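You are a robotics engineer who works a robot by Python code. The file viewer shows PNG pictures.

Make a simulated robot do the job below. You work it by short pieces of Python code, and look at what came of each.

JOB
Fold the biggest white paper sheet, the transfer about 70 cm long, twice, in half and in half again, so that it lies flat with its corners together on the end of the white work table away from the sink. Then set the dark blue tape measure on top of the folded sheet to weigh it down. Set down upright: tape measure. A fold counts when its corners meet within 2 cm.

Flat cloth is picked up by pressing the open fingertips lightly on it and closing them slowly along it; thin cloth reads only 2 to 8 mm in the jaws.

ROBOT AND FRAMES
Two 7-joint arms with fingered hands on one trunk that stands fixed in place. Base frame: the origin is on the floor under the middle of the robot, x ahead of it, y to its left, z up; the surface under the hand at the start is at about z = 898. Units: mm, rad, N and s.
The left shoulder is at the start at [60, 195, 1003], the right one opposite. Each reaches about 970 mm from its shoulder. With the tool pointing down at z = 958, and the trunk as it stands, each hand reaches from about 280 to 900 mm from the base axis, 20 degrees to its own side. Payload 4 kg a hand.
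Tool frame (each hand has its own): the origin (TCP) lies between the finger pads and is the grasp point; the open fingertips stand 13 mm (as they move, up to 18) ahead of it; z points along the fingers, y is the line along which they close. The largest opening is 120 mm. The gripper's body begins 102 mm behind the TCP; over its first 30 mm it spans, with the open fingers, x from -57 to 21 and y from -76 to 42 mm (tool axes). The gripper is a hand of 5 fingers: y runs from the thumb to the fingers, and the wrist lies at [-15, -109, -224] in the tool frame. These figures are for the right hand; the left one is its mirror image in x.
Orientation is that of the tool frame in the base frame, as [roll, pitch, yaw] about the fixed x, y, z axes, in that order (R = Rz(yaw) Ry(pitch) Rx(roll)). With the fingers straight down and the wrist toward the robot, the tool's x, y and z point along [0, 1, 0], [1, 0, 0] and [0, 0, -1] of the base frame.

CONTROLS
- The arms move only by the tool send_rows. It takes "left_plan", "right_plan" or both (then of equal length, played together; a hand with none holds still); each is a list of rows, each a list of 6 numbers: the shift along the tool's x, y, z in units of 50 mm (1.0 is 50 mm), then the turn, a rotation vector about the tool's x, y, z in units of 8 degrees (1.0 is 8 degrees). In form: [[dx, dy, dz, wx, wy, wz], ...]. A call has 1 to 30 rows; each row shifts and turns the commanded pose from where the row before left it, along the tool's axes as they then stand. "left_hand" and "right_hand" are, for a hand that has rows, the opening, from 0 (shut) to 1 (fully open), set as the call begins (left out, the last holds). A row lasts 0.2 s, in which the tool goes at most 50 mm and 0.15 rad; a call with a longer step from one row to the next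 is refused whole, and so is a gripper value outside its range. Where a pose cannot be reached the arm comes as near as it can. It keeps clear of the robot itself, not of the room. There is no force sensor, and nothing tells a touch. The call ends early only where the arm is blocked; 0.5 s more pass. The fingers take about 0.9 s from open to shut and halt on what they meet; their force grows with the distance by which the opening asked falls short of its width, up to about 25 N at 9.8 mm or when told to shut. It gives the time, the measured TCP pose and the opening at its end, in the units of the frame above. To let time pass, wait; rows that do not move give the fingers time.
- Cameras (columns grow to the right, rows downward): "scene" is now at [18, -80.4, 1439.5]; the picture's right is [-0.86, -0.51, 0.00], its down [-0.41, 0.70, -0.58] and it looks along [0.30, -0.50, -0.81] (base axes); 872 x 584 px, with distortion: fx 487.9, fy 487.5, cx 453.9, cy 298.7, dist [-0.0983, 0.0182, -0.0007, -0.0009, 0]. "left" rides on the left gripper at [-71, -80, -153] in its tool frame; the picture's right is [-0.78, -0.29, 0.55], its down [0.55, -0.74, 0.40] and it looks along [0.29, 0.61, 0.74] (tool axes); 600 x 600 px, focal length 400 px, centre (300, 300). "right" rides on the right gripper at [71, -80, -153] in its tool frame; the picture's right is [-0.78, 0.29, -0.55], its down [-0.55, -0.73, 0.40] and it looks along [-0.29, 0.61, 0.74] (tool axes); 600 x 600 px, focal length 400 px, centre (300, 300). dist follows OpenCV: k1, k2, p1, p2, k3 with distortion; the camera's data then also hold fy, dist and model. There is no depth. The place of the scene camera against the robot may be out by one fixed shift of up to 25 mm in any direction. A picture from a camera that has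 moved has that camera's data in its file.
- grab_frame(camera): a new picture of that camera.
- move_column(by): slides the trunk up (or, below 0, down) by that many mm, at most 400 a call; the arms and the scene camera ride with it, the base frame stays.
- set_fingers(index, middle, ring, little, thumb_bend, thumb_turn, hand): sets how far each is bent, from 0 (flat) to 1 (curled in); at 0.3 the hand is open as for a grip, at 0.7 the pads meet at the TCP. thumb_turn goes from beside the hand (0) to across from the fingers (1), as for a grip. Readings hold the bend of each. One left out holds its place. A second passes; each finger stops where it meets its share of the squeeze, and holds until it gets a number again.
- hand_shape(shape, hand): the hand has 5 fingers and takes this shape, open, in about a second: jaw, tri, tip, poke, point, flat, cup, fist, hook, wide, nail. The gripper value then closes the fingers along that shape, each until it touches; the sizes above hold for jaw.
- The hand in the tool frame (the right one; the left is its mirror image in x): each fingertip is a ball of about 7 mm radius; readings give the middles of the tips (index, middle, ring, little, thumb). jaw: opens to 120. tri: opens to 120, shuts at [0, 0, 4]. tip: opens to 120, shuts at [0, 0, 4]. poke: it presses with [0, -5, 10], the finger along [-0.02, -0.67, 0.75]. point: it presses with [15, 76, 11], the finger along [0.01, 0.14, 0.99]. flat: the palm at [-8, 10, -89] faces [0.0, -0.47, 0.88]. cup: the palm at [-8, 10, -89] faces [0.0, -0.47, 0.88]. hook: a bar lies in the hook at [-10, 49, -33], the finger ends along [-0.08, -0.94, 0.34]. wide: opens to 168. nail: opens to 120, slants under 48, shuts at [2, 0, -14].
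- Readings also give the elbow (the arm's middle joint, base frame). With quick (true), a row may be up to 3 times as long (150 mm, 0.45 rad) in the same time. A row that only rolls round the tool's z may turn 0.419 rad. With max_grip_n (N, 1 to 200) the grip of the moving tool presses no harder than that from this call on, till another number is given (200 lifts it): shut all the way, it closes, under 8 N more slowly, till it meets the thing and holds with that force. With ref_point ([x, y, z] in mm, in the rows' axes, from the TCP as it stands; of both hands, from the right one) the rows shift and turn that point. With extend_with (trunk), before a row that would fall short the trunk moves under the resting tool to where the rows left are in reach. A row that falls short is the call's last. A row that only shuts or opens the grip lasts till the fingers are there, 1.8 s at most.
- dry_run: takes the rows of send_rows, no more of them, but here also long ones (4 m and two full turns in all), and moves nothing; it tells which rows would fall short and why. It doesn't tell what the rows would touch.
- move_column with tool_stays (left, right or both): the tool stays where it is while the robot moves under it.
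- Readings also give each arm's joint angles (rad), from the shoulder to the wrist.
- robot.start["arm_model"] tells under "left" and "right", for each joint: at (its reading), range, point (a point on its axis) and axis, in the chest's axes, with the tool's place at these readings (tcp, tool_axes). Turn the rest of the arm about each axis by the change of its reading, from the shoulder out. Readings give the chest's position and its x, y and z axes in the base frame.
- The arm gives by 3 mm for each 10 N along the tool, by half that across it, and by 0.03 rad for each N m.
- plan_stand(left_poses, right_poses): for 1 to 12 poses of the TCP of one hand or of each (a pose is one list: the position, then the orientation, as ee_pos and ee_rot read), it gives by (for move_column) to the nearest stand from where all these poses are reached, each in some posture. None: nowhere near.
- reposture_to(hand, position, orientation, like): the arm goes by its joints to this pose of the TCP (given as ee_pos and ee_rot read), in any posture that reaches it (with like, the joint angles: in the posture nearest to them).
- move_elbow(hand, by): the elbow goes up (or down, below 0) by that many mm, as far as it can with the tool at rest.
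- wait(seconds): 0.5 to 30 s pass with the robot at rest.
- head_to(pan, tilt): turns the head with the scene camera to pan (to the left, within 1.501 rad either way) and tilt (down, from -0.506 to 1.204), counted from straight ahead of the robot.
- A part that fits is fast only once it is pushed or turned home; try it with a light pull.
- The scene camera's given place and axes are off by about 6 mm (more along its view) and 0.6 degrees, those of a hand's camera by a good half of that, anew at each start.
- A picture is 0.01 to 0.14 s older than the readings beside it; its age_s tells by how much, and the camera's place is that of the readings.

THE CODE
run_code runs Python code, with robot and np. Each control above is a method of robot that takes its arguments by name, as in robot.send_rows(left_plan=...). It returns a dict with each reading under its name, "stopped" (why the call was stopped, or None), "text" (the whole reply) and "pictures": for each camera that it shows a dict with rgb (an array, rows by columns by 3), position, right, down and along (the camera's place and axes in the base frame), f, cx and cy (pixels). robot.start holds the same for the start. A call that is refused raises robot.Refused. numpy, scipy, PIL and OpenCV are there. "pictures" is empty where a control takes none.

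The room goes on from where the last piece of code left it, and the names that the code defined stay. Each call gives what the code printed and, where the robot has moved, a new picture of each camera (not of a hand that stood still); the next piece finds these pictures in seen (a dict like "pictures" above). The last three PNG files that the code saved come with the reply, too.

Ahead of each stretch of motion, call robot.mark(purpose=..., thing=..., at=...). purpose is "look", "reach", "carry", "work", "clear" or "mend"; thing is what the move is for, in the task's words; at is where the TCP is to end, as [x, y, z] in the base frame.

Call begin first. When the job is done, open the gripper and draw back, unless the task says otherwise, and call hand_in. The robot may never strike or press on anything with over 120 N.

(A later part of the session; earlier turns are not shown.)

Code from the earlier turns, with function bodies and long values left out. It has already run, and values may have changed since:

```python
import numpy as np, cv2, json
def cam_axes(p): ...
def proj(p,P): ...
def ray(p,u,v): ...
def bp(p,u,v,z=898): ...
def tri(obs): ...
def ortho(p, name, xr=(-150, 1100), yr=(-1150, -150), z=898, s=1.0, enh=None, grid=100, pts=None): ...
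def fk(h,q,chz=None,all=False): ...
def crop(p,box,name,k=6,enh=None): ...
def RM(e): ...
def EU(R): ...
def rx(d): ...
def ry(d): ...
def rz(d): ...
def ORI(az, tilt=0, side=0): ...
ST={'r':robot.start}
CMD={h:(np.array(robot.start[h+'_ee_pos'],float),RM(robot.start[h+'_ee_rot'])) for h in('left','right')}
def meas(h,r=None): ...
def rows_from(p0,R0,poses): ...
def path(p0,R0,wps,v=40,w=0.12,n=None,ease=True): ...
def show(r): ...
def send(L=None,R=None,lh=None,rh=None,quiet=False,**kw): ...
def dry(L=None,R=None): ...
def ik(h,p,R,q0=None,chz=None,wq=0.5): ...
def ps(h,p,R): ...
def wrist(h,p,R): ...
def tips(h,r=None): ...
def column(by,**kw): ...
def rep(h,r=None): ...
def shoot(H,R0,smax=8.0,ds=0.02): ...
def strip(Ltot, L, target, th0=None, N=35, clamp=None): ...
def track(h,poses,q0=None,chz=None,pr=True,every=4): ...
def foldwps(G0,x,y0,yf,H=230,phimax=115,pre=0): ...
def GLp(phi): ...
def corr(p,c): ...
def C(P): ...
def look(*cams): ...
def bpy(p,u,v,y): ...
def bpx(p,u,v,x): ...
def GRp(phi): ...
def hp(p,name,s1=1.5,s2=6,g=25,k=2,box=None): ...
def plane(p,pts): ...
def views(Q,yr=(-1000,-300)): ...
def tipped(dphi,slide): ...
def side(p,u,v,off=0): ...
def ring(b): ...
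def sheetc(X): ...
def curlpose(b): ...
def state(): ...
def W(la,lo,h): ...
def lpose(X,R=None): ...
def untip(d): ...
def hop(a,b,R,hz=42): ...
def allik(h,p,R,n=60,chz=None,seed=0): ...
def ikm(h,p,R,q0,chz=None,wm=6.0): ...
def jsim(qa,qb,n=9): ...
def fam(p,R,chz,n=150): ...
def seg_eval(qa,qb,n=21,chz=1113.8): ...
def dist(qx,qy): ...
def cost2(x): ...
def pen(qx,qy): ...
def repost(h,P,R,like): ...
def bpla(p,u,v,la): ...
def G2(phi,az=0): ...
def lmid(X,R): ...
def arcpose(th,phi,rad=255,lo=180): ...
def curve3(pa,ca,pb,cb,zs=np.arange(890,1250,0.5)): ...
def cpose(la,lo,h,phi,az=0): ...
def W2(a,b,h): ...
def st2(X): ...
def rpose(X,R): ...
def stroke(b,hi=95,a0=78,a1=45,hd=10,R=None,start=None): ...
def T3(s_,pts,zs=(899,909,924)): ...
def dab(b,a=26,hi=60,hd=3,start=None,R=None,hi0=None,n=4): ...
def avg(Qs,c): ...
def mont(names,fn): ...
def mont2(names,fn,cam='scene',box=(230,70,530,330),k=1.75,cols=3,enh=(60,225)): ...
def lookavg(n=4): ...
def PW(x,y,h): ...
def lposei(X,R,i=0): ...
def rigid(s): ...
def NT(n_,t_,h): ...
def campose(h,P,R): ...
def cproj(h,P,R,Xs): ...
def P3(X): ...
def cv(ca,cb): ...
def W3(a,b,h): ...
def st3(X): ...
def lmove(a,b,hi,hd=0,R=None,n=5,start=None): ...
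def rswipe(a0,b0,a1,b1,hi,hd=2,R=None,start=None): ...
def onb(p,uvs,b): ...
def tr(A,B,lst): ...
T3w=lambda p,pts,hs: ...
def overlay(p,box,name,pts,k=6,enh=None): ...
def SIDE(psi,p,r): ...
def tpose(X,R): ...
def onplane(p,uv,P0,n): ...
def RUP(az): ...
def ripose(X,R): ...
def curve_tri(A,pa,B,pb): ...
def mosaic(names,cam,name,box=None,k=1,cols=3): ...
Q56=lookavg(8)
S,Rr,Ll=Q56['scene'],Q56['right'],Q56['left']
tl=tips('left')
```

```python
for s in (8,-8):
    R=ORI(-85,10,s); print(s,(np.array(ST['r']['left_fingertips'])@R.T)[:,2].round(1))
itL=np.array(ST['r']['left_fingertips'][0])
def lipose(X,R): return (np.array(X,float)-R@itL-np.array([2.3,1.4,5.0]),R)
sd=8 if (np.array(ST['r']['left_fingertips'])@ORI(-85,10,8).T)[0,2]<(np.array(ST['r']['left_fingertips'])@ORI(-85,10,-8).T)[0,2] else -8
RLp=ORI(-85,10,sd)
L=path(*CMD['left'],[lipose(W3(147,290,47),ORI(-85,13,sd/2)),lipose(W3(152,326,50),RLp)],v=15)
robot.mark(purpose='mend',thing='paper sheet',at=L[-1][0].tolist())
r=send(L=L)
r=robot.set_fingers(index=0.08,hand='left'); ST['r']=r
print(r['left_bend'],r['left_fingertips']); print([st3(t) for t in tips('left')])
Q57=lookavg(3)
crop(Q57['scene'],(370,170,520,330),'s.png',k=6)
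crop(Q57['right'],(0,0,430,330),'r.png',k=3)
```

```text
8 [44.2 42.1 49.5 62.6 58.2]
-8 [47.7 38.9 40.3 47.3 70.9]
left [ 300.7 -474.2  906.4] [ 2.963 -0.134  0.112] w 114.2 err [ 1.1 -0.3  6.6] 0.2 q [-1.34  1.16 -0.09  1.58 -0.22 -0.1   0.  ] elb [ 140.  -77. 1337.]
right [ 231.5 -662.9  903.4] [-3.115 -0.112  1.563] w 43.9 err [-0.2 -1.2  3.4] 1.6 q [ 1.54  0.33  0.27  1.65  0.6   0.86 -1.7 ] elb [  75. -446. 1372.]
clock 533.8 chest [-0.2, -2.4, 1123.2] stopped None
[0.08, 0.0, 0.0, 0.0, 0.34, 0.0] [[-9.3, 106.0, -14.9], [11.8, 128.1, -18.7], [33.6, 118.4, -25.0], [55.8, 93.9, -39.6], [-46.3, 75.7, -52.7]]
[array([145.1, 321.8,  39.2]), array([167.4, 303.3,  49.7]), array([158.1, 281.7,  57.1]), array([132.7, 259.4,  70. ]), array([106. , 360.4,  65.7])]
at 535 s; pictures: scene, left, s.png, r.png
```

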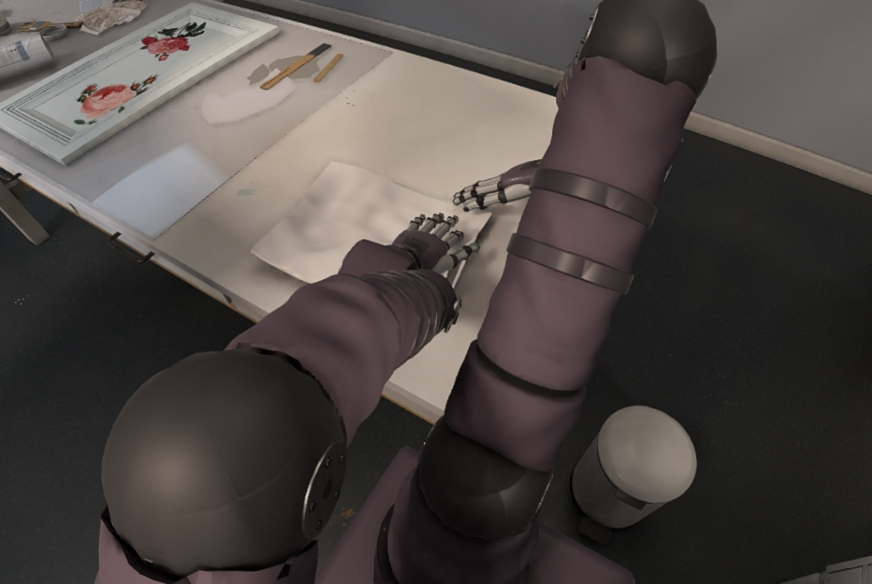

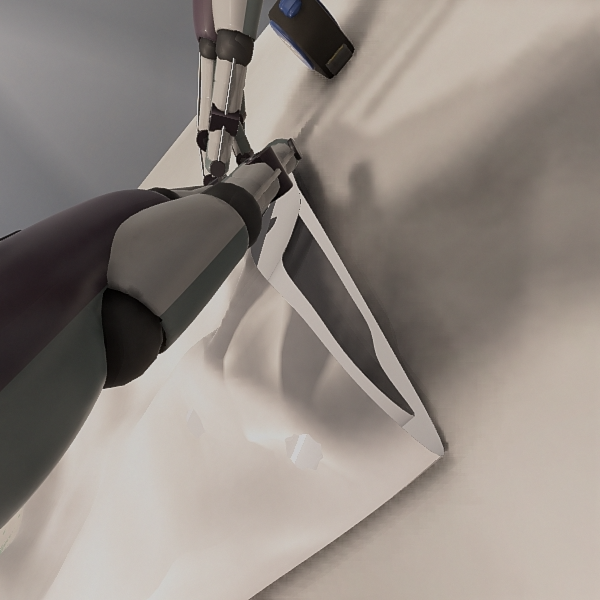

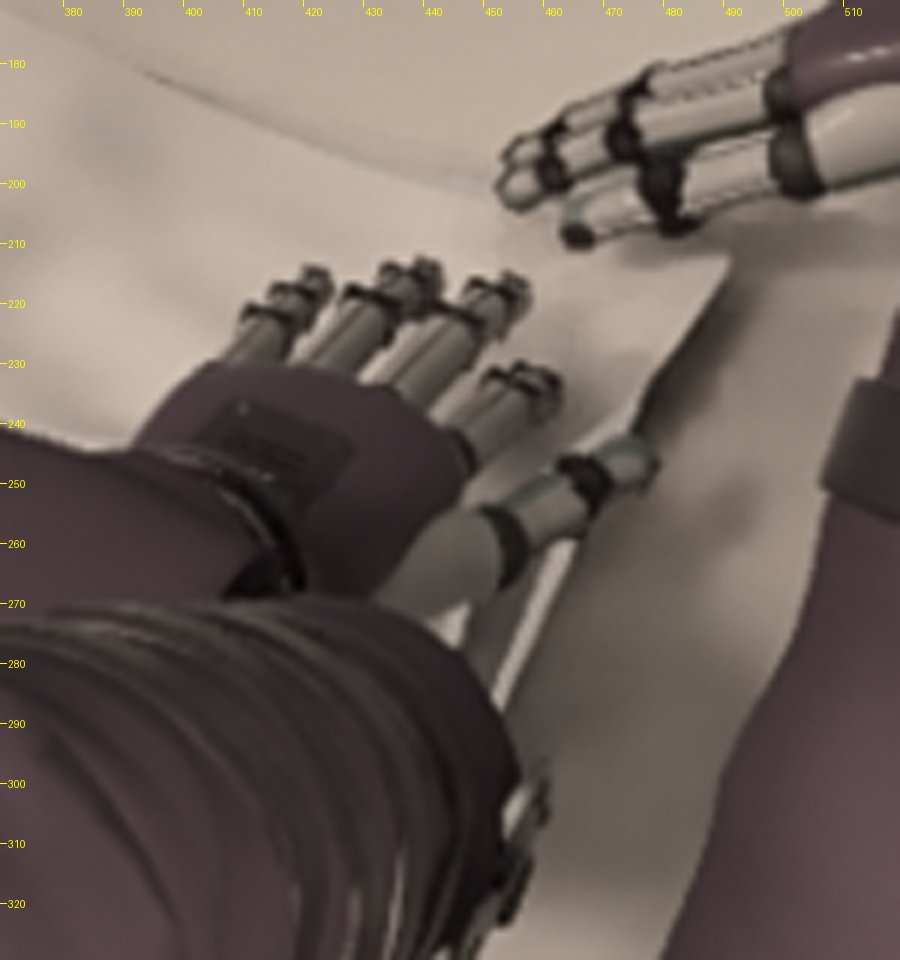

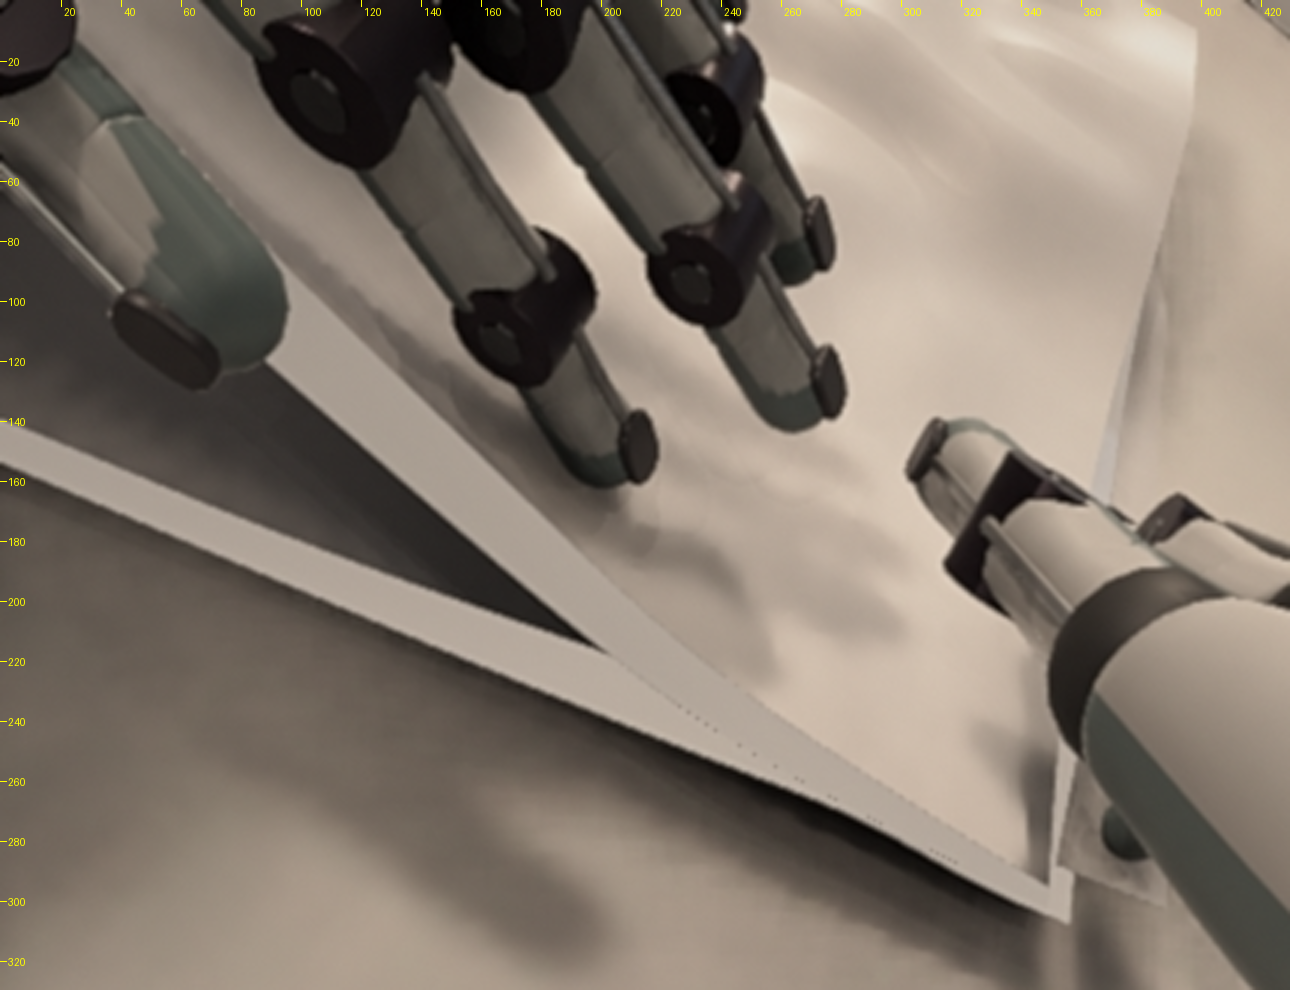

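```python
Q57=lookavg(6); S,Rr,Ll=Q57['scene'],Q57['right'],Q57['left']
T3w(Rr,[('B1c',(356,307)),('T1c',(388.5,302)),('B2c',(349,294)),('T2c',(351,300)),('B1e',(150,217)),('B1e',(200,238)),('T1e',(150,197)),('T1e',(195,215))],[0,2,4,8,14])
T3w(Rr,[('B2e',(150,151)),('B2e',(190,188)),('B2e',(230,223)),('T2e',(150,174)),('T2e',(200,216))],[10,20,30,40])
crop(Ll,(230,130,470,480),'l.png',k=4)
crop(Rr,(290,230,420,330),'r.png',k=9,enh=(60,220))
```

```text
B1c [[252.0, 342.0, 0.0], [251.0, 344.0, 2.0], [250.0, 345.0, 4.0], [247.0, 348.0, 8.0], [244.0, 353.0, 14.0]]
T1c [[275.0, 329.0, 0.0], [273.0, 330.0, 2.0], [272.0, 332.0, 4.0], [269.0, 336.0, 8.0], [264.0, 341.0, 14.0]]
B2c [[247.0, 335.0, 0.0], [246.0, 337.0, 2.0], [245.0, 338.0, 4.0], [242.0, 342.0, 8.0], [239.0, 347.0, 14.0]]
T2c [[248.0, 339.0, 0.0], [247.0, 340.0, 2.0], [246.0, 342.0, 4.0], [244.0, 345.0, 8.0], [240.0, 350.0, 14.0]]
B1e [[133.0, 340.0, 0.0], [133.0, 342.0, 2.0], [134.0, 344.0, 4.0], [134.0, 347.0, 8.0], [135.0, 351.0, 14.0]]
B1e [[158.0, 340.0, 0.0], [158.0, 342.0, 2.0], [158.0, 343.0, 4.0], [158.0, 346.0, 8.0], [158.0, 351.0, 14.0]]
T1e [[129.0, 329.0, 0.0], [129.0, 330.0, 2.0], [130.0, 332.0, 4.0], [130.0, 336.0, 8.0], [131.0, 341.0, 14.0]]
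T1e [[152.0, 328.0, 0.0], [152.0, 329.0, 2.0], [152.0, 331.0, 4.0], [152.0, 334.0, 8.0], [152.0, 340.0, 14.0]]
B2e [[121.0, 310.0, 10.0], [123.0, 320.0, 20.0], [125.0, 330.0, 30.0], [127.0, 341.0, 40.0]]
B2e [[145.0, 321.0, 10.0], [145.0, 331.0, 20.0], [146.0, 340.0, 30.0], [146.0, 350.0, 40.0]]
B2e [[169.0, 332.0, 10.0], [168.0, 341.0, 20.0], [167.0, 350.0, 30.0], [166.0, 358.0, 40.0]]
T2e [[126.0, 324.0, 10.0], [127.0, 333.0, 20.0], [129.0, 343.0, 30.0], [131.0, 352.0, 40.0]]
T2e [[154.0, 336.0, 10.0], [154.0, 344.0, 20.0], [154.0, 353.0, 30.0], [154.0, 361.0, 40.0]]
at 535 s; pictures: l.png, r.png
```

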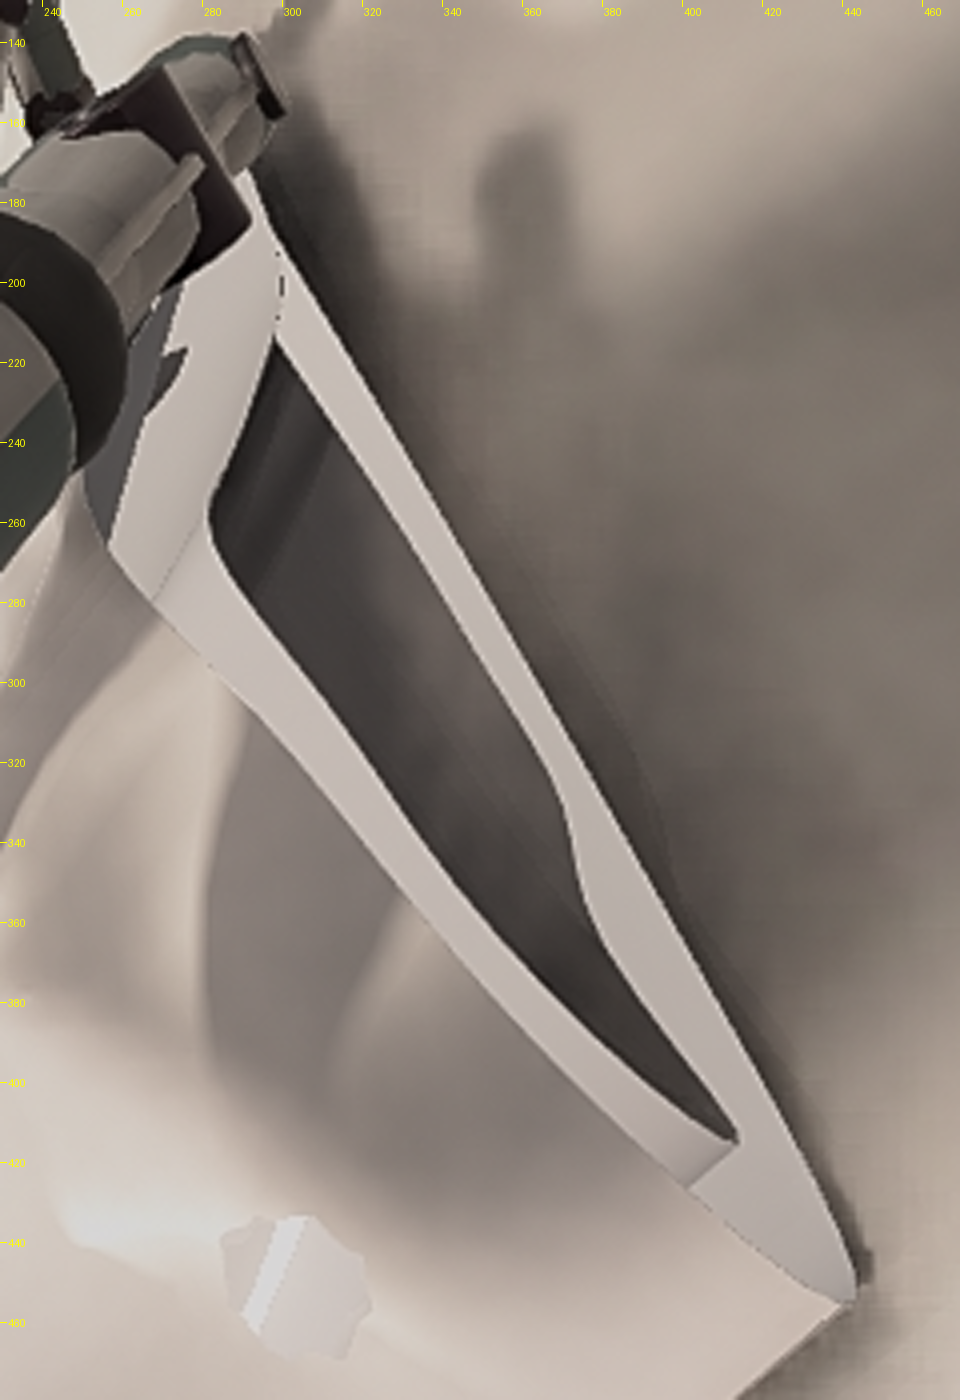

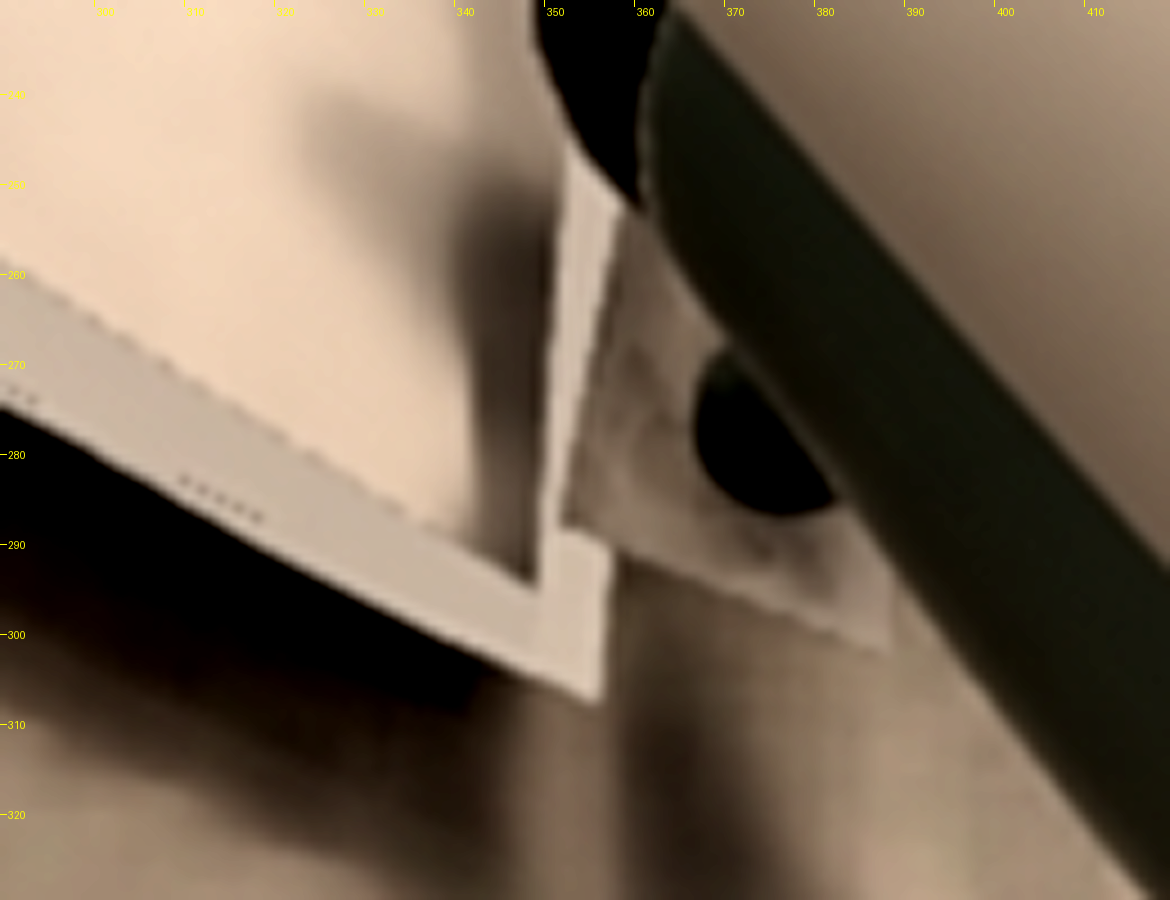

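```python
def d3(da,db,dh): return W3(da,db,dh)-W3(0,0,0)
def rel(h,ds,v=8,R=None,**kw):
    p,R0=CMD[h]; return path(p,R0,[(p+d3(*d),R0) for d in ds],v=v,**kw)
L=rel('left',[(3,12,-4),(6,16,-18),(8,16.5,-36)],v=7)
robot.mark(purpose='mend',thing='paper sheet',at=L[-1][0].tolist())
r=send(L=L)
print(r['left_bend']); print([st3(t) for t in tips('left')]); print([st3(t) for t in tips('right')])
Q58=lookavg(4); S,Rr,Ll=Q58['scene'],Q58['right'],Q58['left']
crop(Rr,(0,0,430,330),'r.png',k=3)
crop(Ll,(230,100,530,480),'l.png',k=3)
```

```text
left [ 286.6 -483.7  871.3] [ 2.955 -0.135  0.111] w 46.0 err [1.9 0.9 7.5] 0.6 q [-1.39  1.25 -0.12  1.56 -0.18 -0.16  0.01] elb [ 126.  -98. 1313.]
right [ 231.4 -662.8  903.3] [-3.116 -0.112  1.564] w 43.9 err [-0.3 -1.1  3.3] 1.7 q [ 1.54  0.34  0.27  1.65  0.6   0.86 -1.7 ] elb [  73. -447. 1373.]
clock 537.6 chest [0.9, -3.0, 1123.6] stopped None
[0.07, 0.0, 0.0, 0.0, 0.34, 0.0]
[array([152.1, 337.5,   6. ]), array([174. , 318.9,  15.6]), array([164.6, 297.3,  22.9]), array([139.2, 274.9,  35.6]), array([112.4, 375.9,  31.3])]
[array([230.6, 284.7,  28.2]), array([253.4, 279. ,  18.3]), array([265.8, 315.3,   5. ]), array([293.5, 322.5,  30.8]), array([192.6, 319.8,  60.4])]
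at 538 s; pictures: scene, left, r.png, l.png
```

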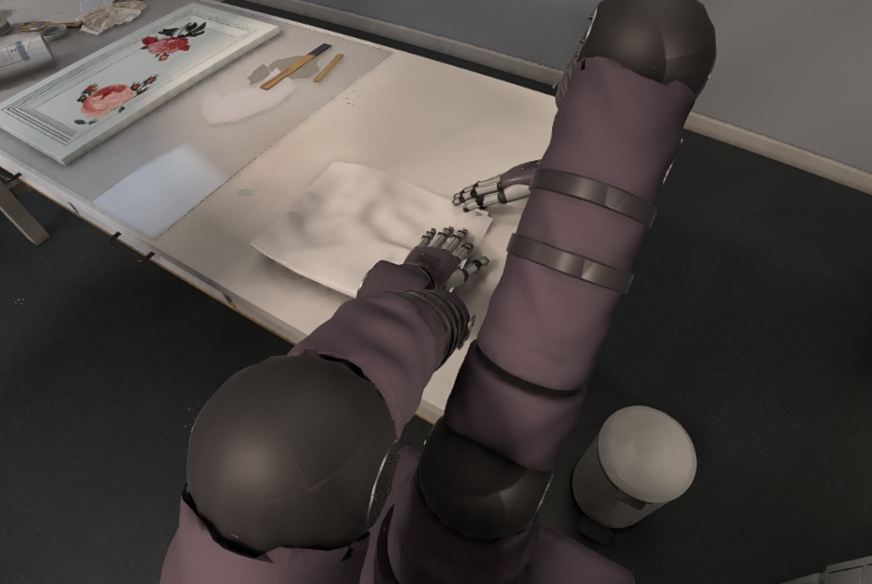

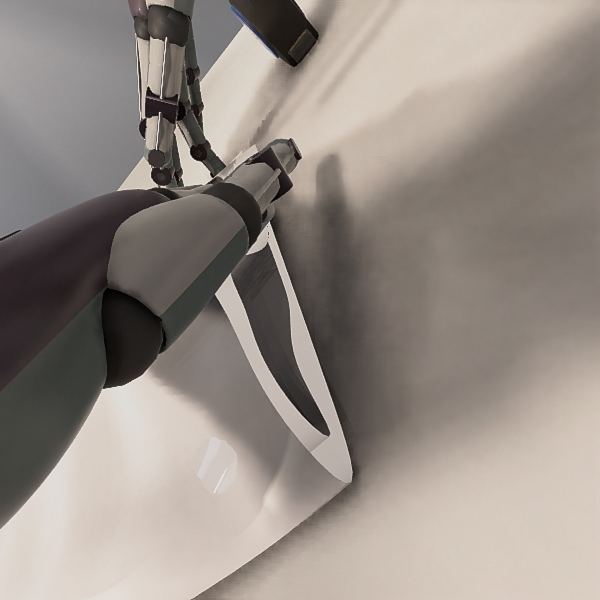

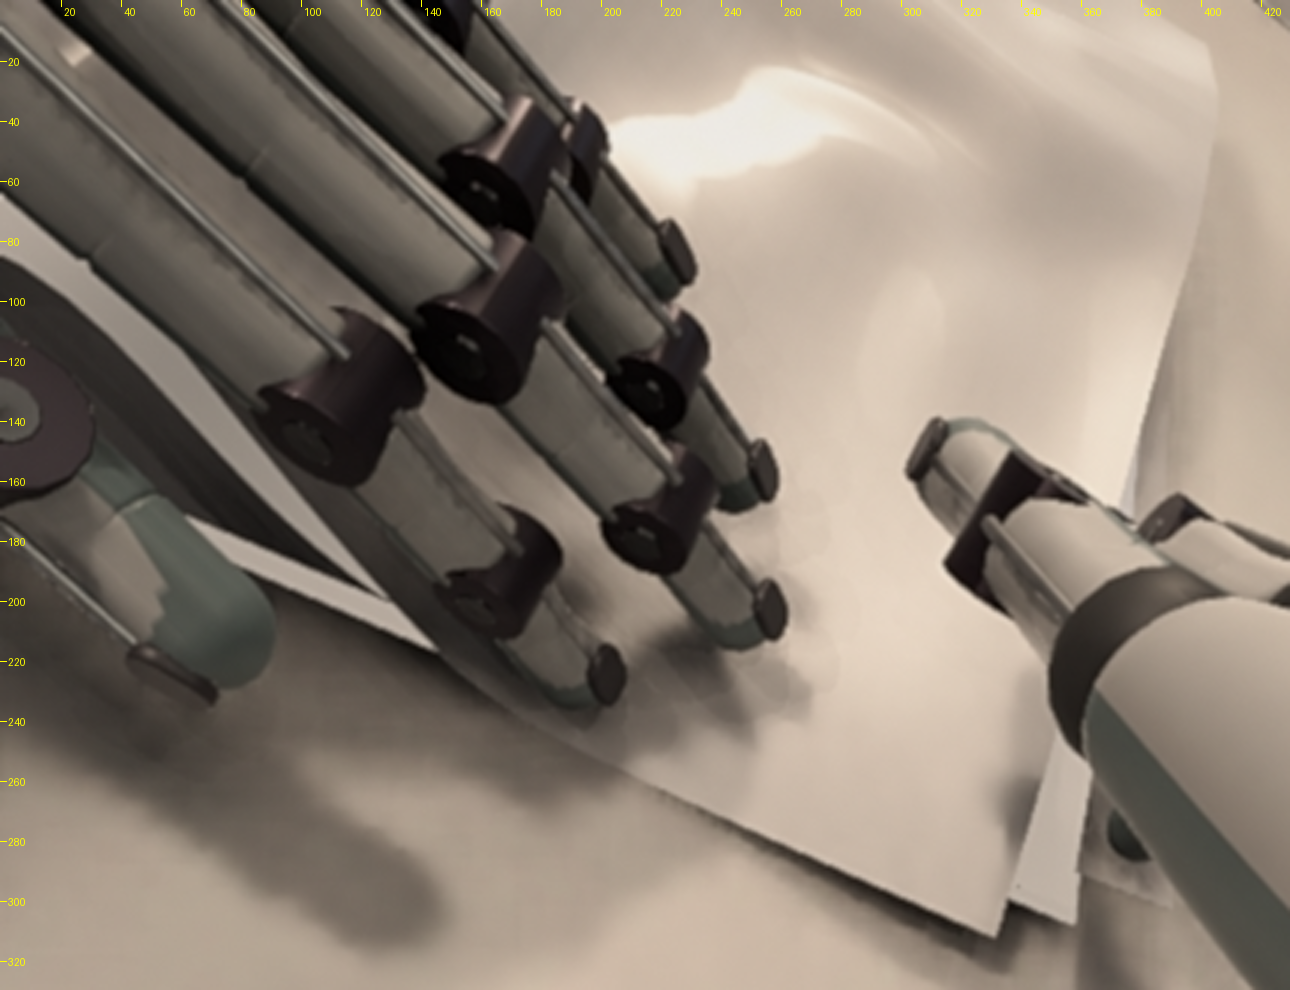

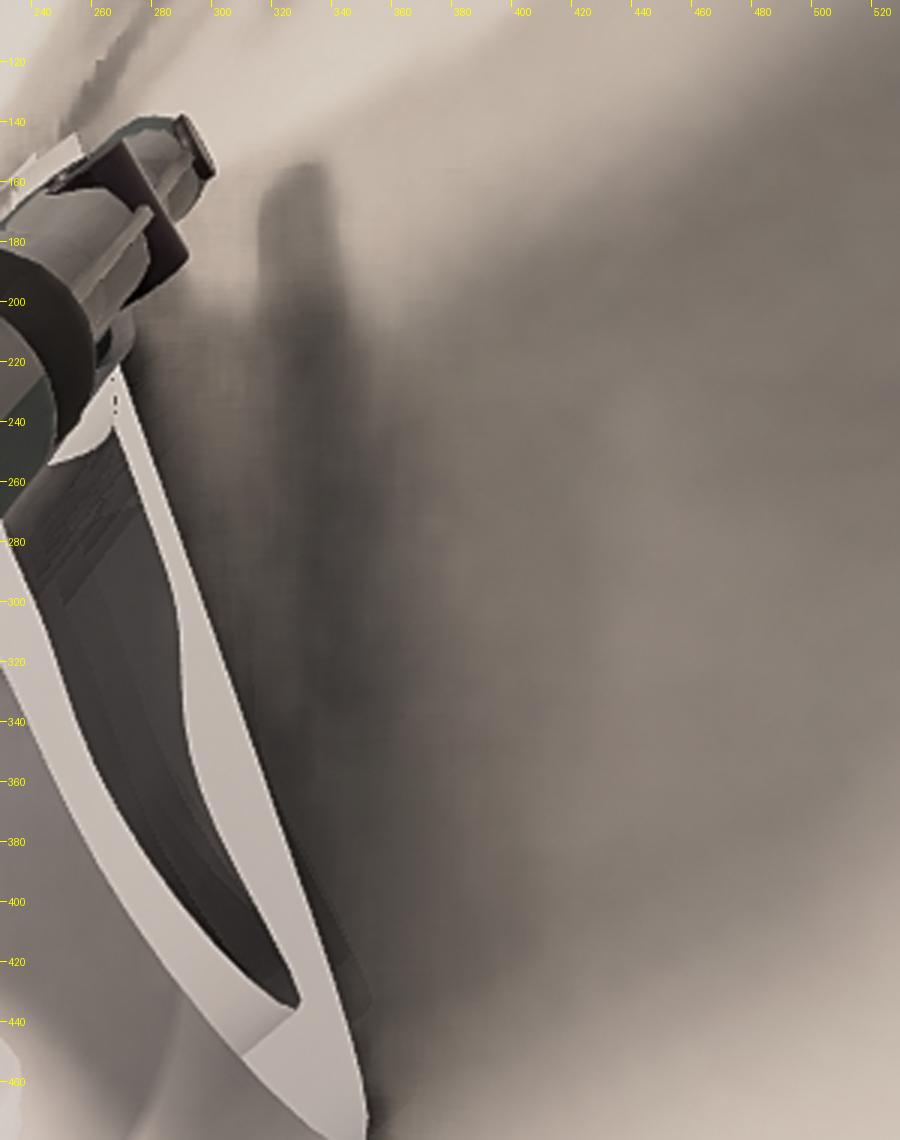

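```python
itL=np.array(ST['r']['left_fingertips'][0])
p,R=CMD['left']; X=p+R@itL; R2=ORI(-85,13,10)
L=path(p,R,[(X+d3(0,0,-3.5)-R2@itL,R2)],n=3)
robot.mark(purpose='work',thing='paper sheet',at=L[-1][0].tolist())
r=send(L=L,quiet=True)
Rr_=rel('right',[(-8.5,3,0)],n=5)
robot.mark(purpose='work',thing='paper sheet',at=Rr_[-1][0].tolist())
r=send(R=Rr_)
def rep(tag):
    print(tag,ST['r']['left_bend'],ST['r']['right_bend']); print([st3(t).tolist() for t in tips('left')]); print([st3(t).tolist() for t in tips('right')])
rep('')
Q59=lookavg(4); S,Rr,Ll=Q59['scene'],Q59['right'],Q59['left']
crop(Rr,(0,0,430,330),'r.png',k=3)
crop(Ll,(180,100,480,520),'l.png',k=3)
crop(Rr,(290,230,420,330),'r2.png',k=9,enh=(60,220))
```

```text
left [ 287.6 -485.2  862.5] [ 2.891 -0.163  0.128] w 45.9 err [2.3 1.1 7.1] 1.2 q [-1.39  1.26 -0.1   1.55  0.05 -0.23 -0.23] elb [ 130.  -99. 1309.]
right [ 228.4 -656.5  903.1] [-3.115 -0.114  1.555] w 43.9 err [ 1.2 -2.6  3.1] 1.7 q [ 1.54  0.32  0.27  1.68  0.61  0.85 -1.71] elb [  78. -440. 1379.]
clock 541.0 chest [1.2, -3.2, 1123.0] stopped None
 [0.06, 0.0, 0.0, 0.0, 0.34, 0.0] [0.0, 0.0, 0.16, 0.01, 0.32, 0.01]
[[152.9, 337.1, 6.1], [172.6, 318.4, 14.6], [162.6, 297.0, 21.8], [136.2, 275.2, 33.4], [110.6, 376.2, 24.9]]
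[[225.0, 286.6, 27.9], [247.8, 281.2, 18.0], [256.6, 318.6, 4.9], [287.3, 325.1, 31.8], [186.8, 321.4, 60.2]]
at 542 s; pictures: scene, right, left, r.png, l.png, r2.png
```

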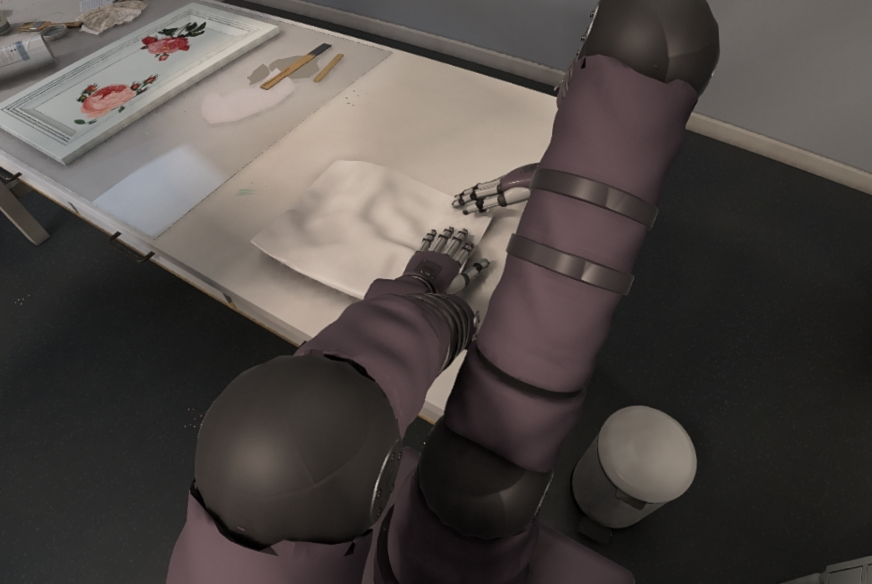

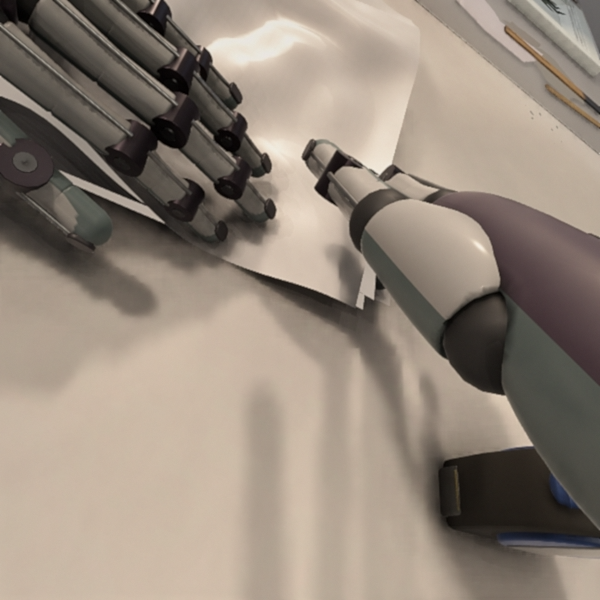

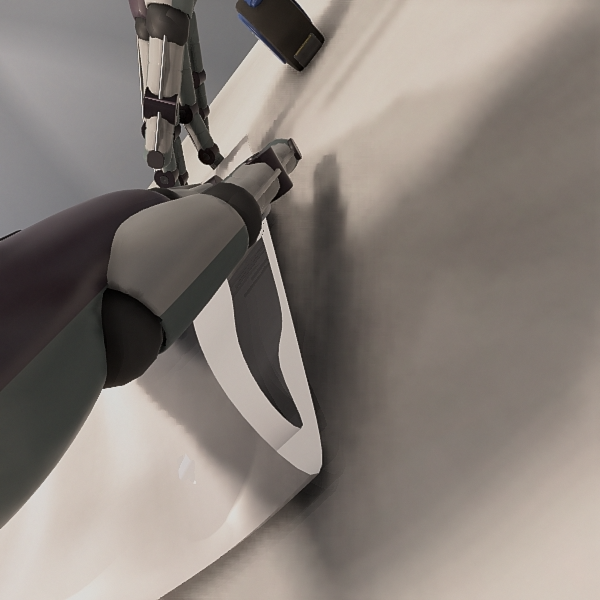

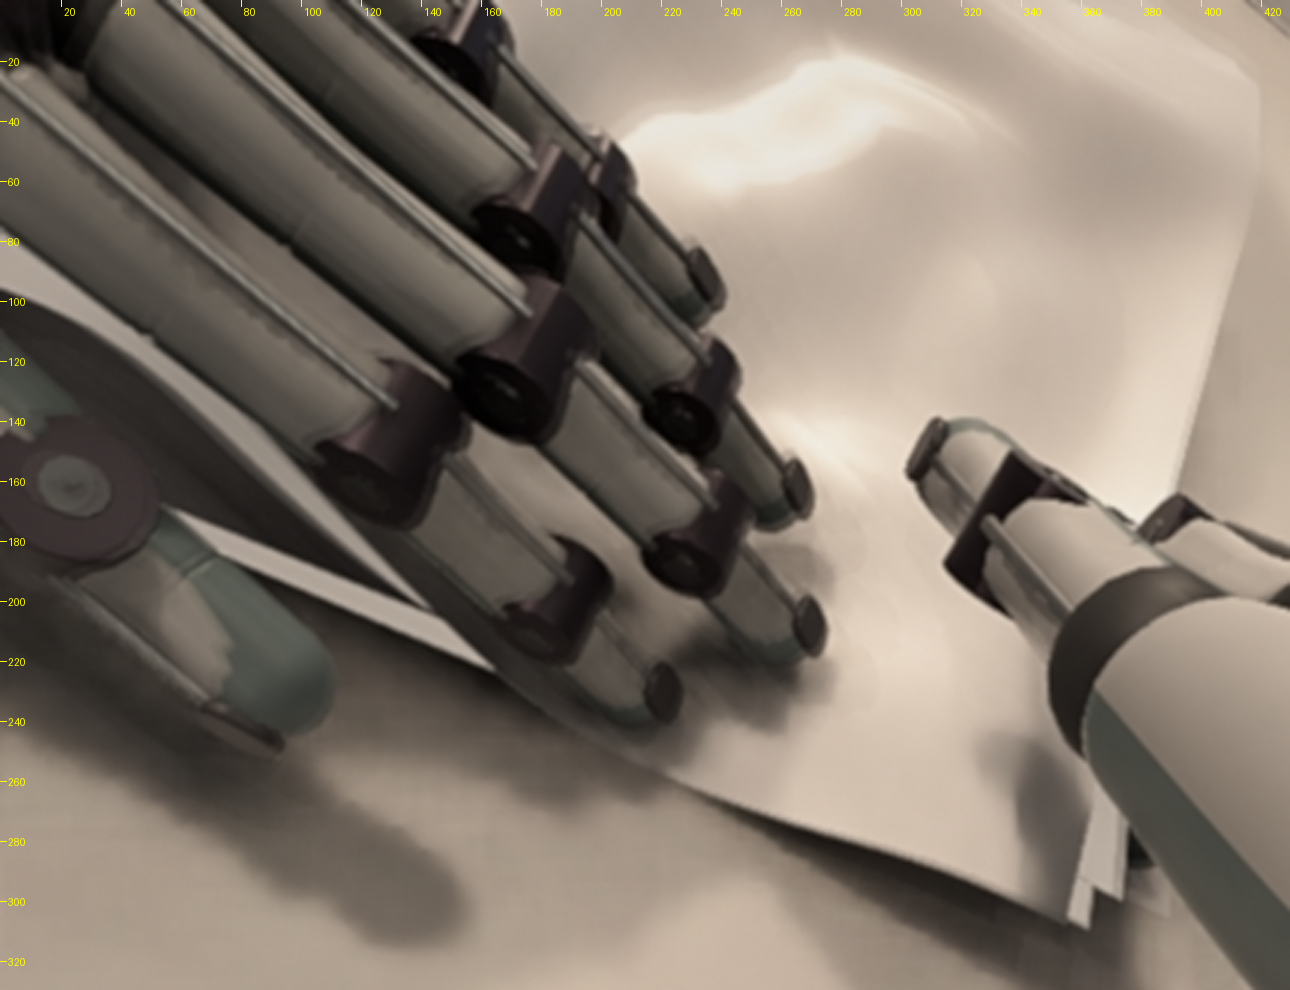

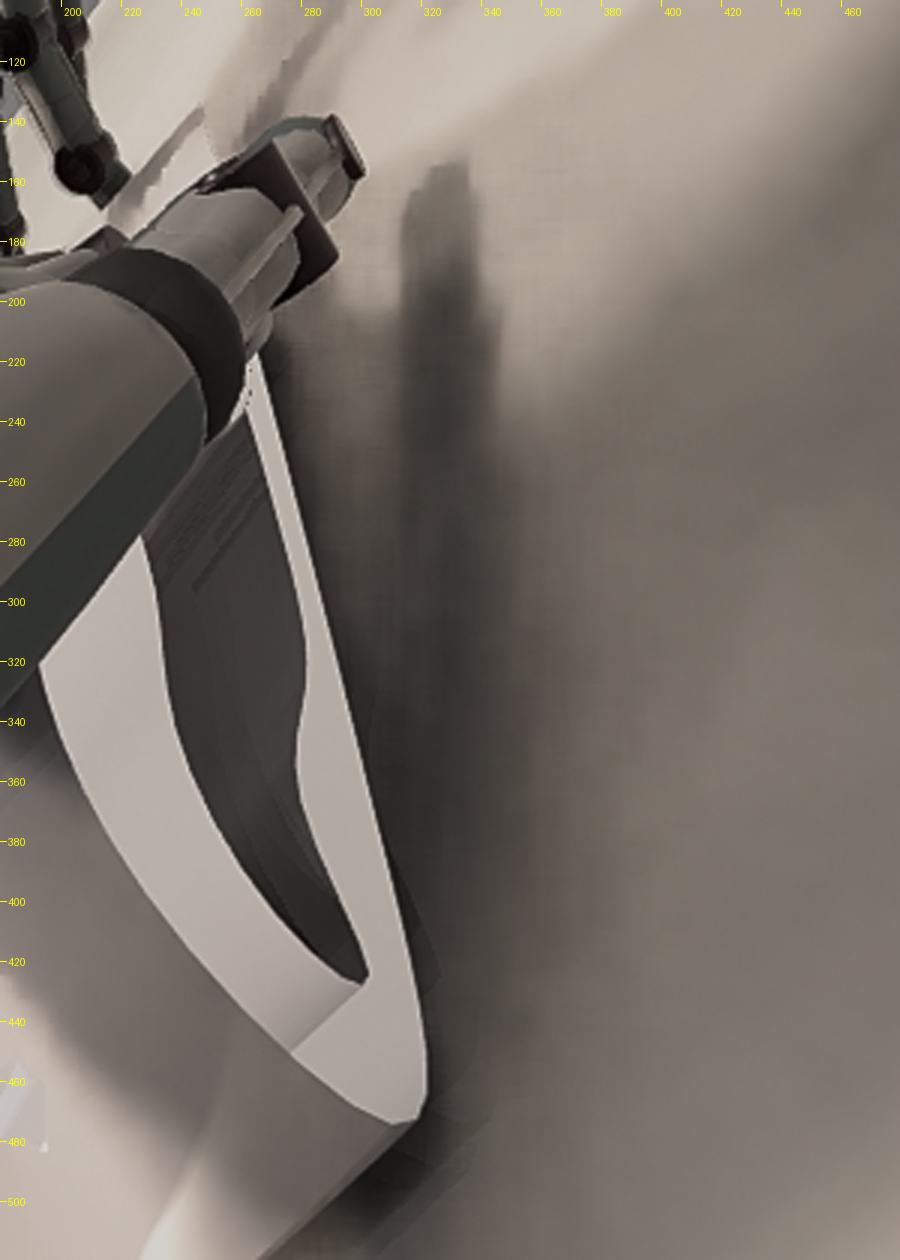

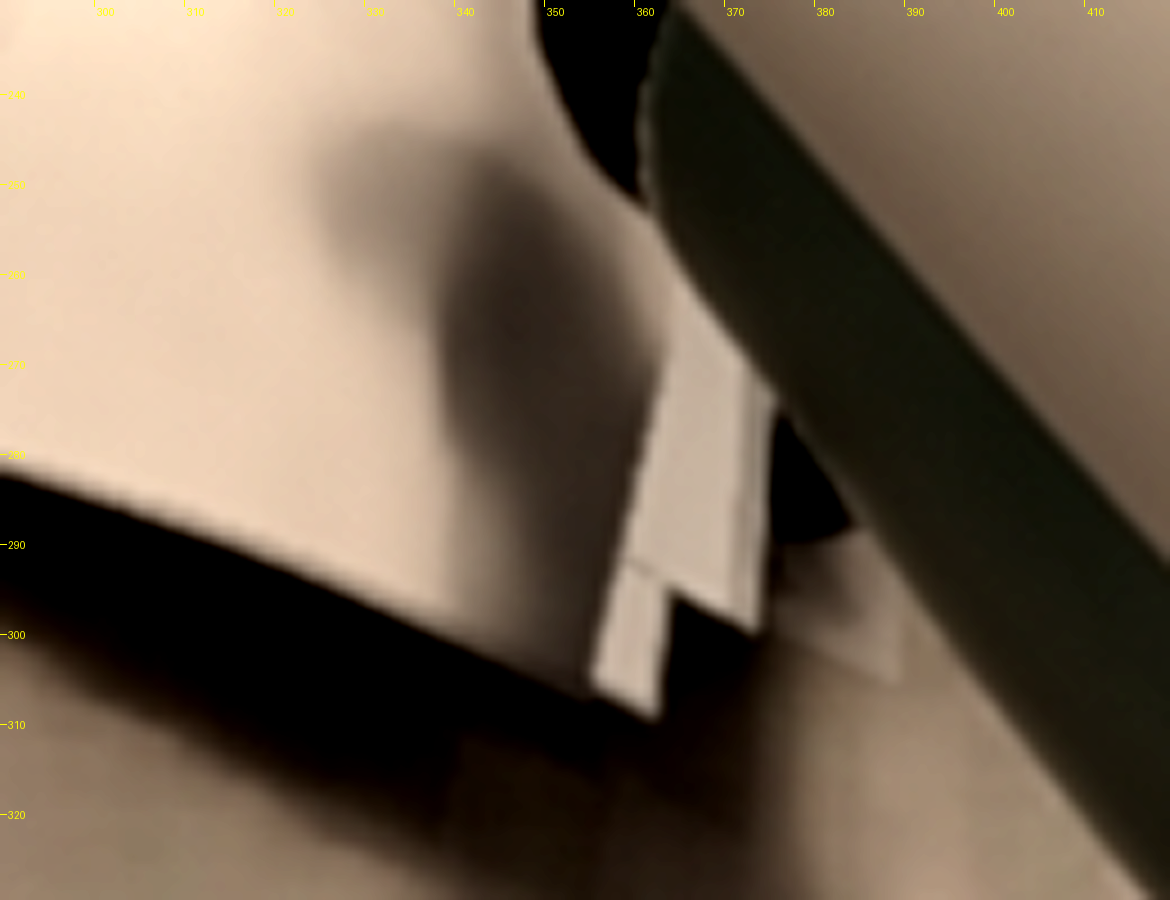

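```python
T3w(Rr,[('B1c',(362.5,309.5)),('T1c',(389.5,305.5)),('B2c',(355,306)),('T2c',(373.5,300))],[0,2,4,8,14])
T3w(Q58['right'],[('B1c',(358,307.5)),('T1c',(390,302.5)),('B2c',(331.5,312))],[0,2,4,8,14])
Q59=lookavg(8); S,Rr,Ll=Q59['scene'],Q59['right'],Q59['left']
crop(S,(450,185,510,245),'s.png',k=16,enh=(60,220))
crop(Rr,(180,220,420,340),'r.png',k=5,enh=(20,150))
crop(Ll,(190,110,290,190),'l.png',k=10,enh=(100,240))
```

```text
B1c [[249.0, 343.0, 0.0], [248.0, 344.0, 2.0], [247.0, 346.0, 4.0], [244.0, 349.0, 8.0], [240.0, 354.0, 14.0]]
T1c [[268.0, 332.0, 0.0], [267.0, 334.0, 2.0], [265.0, 335.0, 4.0], [262.0, 339.0, 8.0], [258.0, 344.0, 14.0]]
B2c [[244.0, 342.0, 0.0], [243.0, 344.0, 2.0], [242.0, 346.0, 4.0], [239.0, 349.0, 8.0], [236.0, 353.0, 14.0]]
T2c [[257.0, 333.0, 0.0], [255.0, 335.0, 2.0], [254.0, 336.0, 4.0], [251.0, 340.0, 8.0], [247.0, 345.0, 14.0]]
B1c [[254.0, 341.0, 0.0], [252.0, 342.0, 2.0], [251.0, 344.0, 4.0], [249.0, 347.0, 8.0], [245.0, 352.0, 14.0]]
T1c [[276.0, 328.0, 0.0], [275.0, 329.0, 2.0], [273.0, 331.0, 4.0], [270.0, 334.0, 8.0], [266.0, 340.0, 14.0]]
B2c [[237.0, 351.0, 0.0], [236.0, 352.0, 2.0], [235.0, 354.0, 4.0], [233.0, 356.0, 8.0], [230.0, 361.0, 14.0]]
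at 542 s; pictures: s.png, r.png, l.png
```

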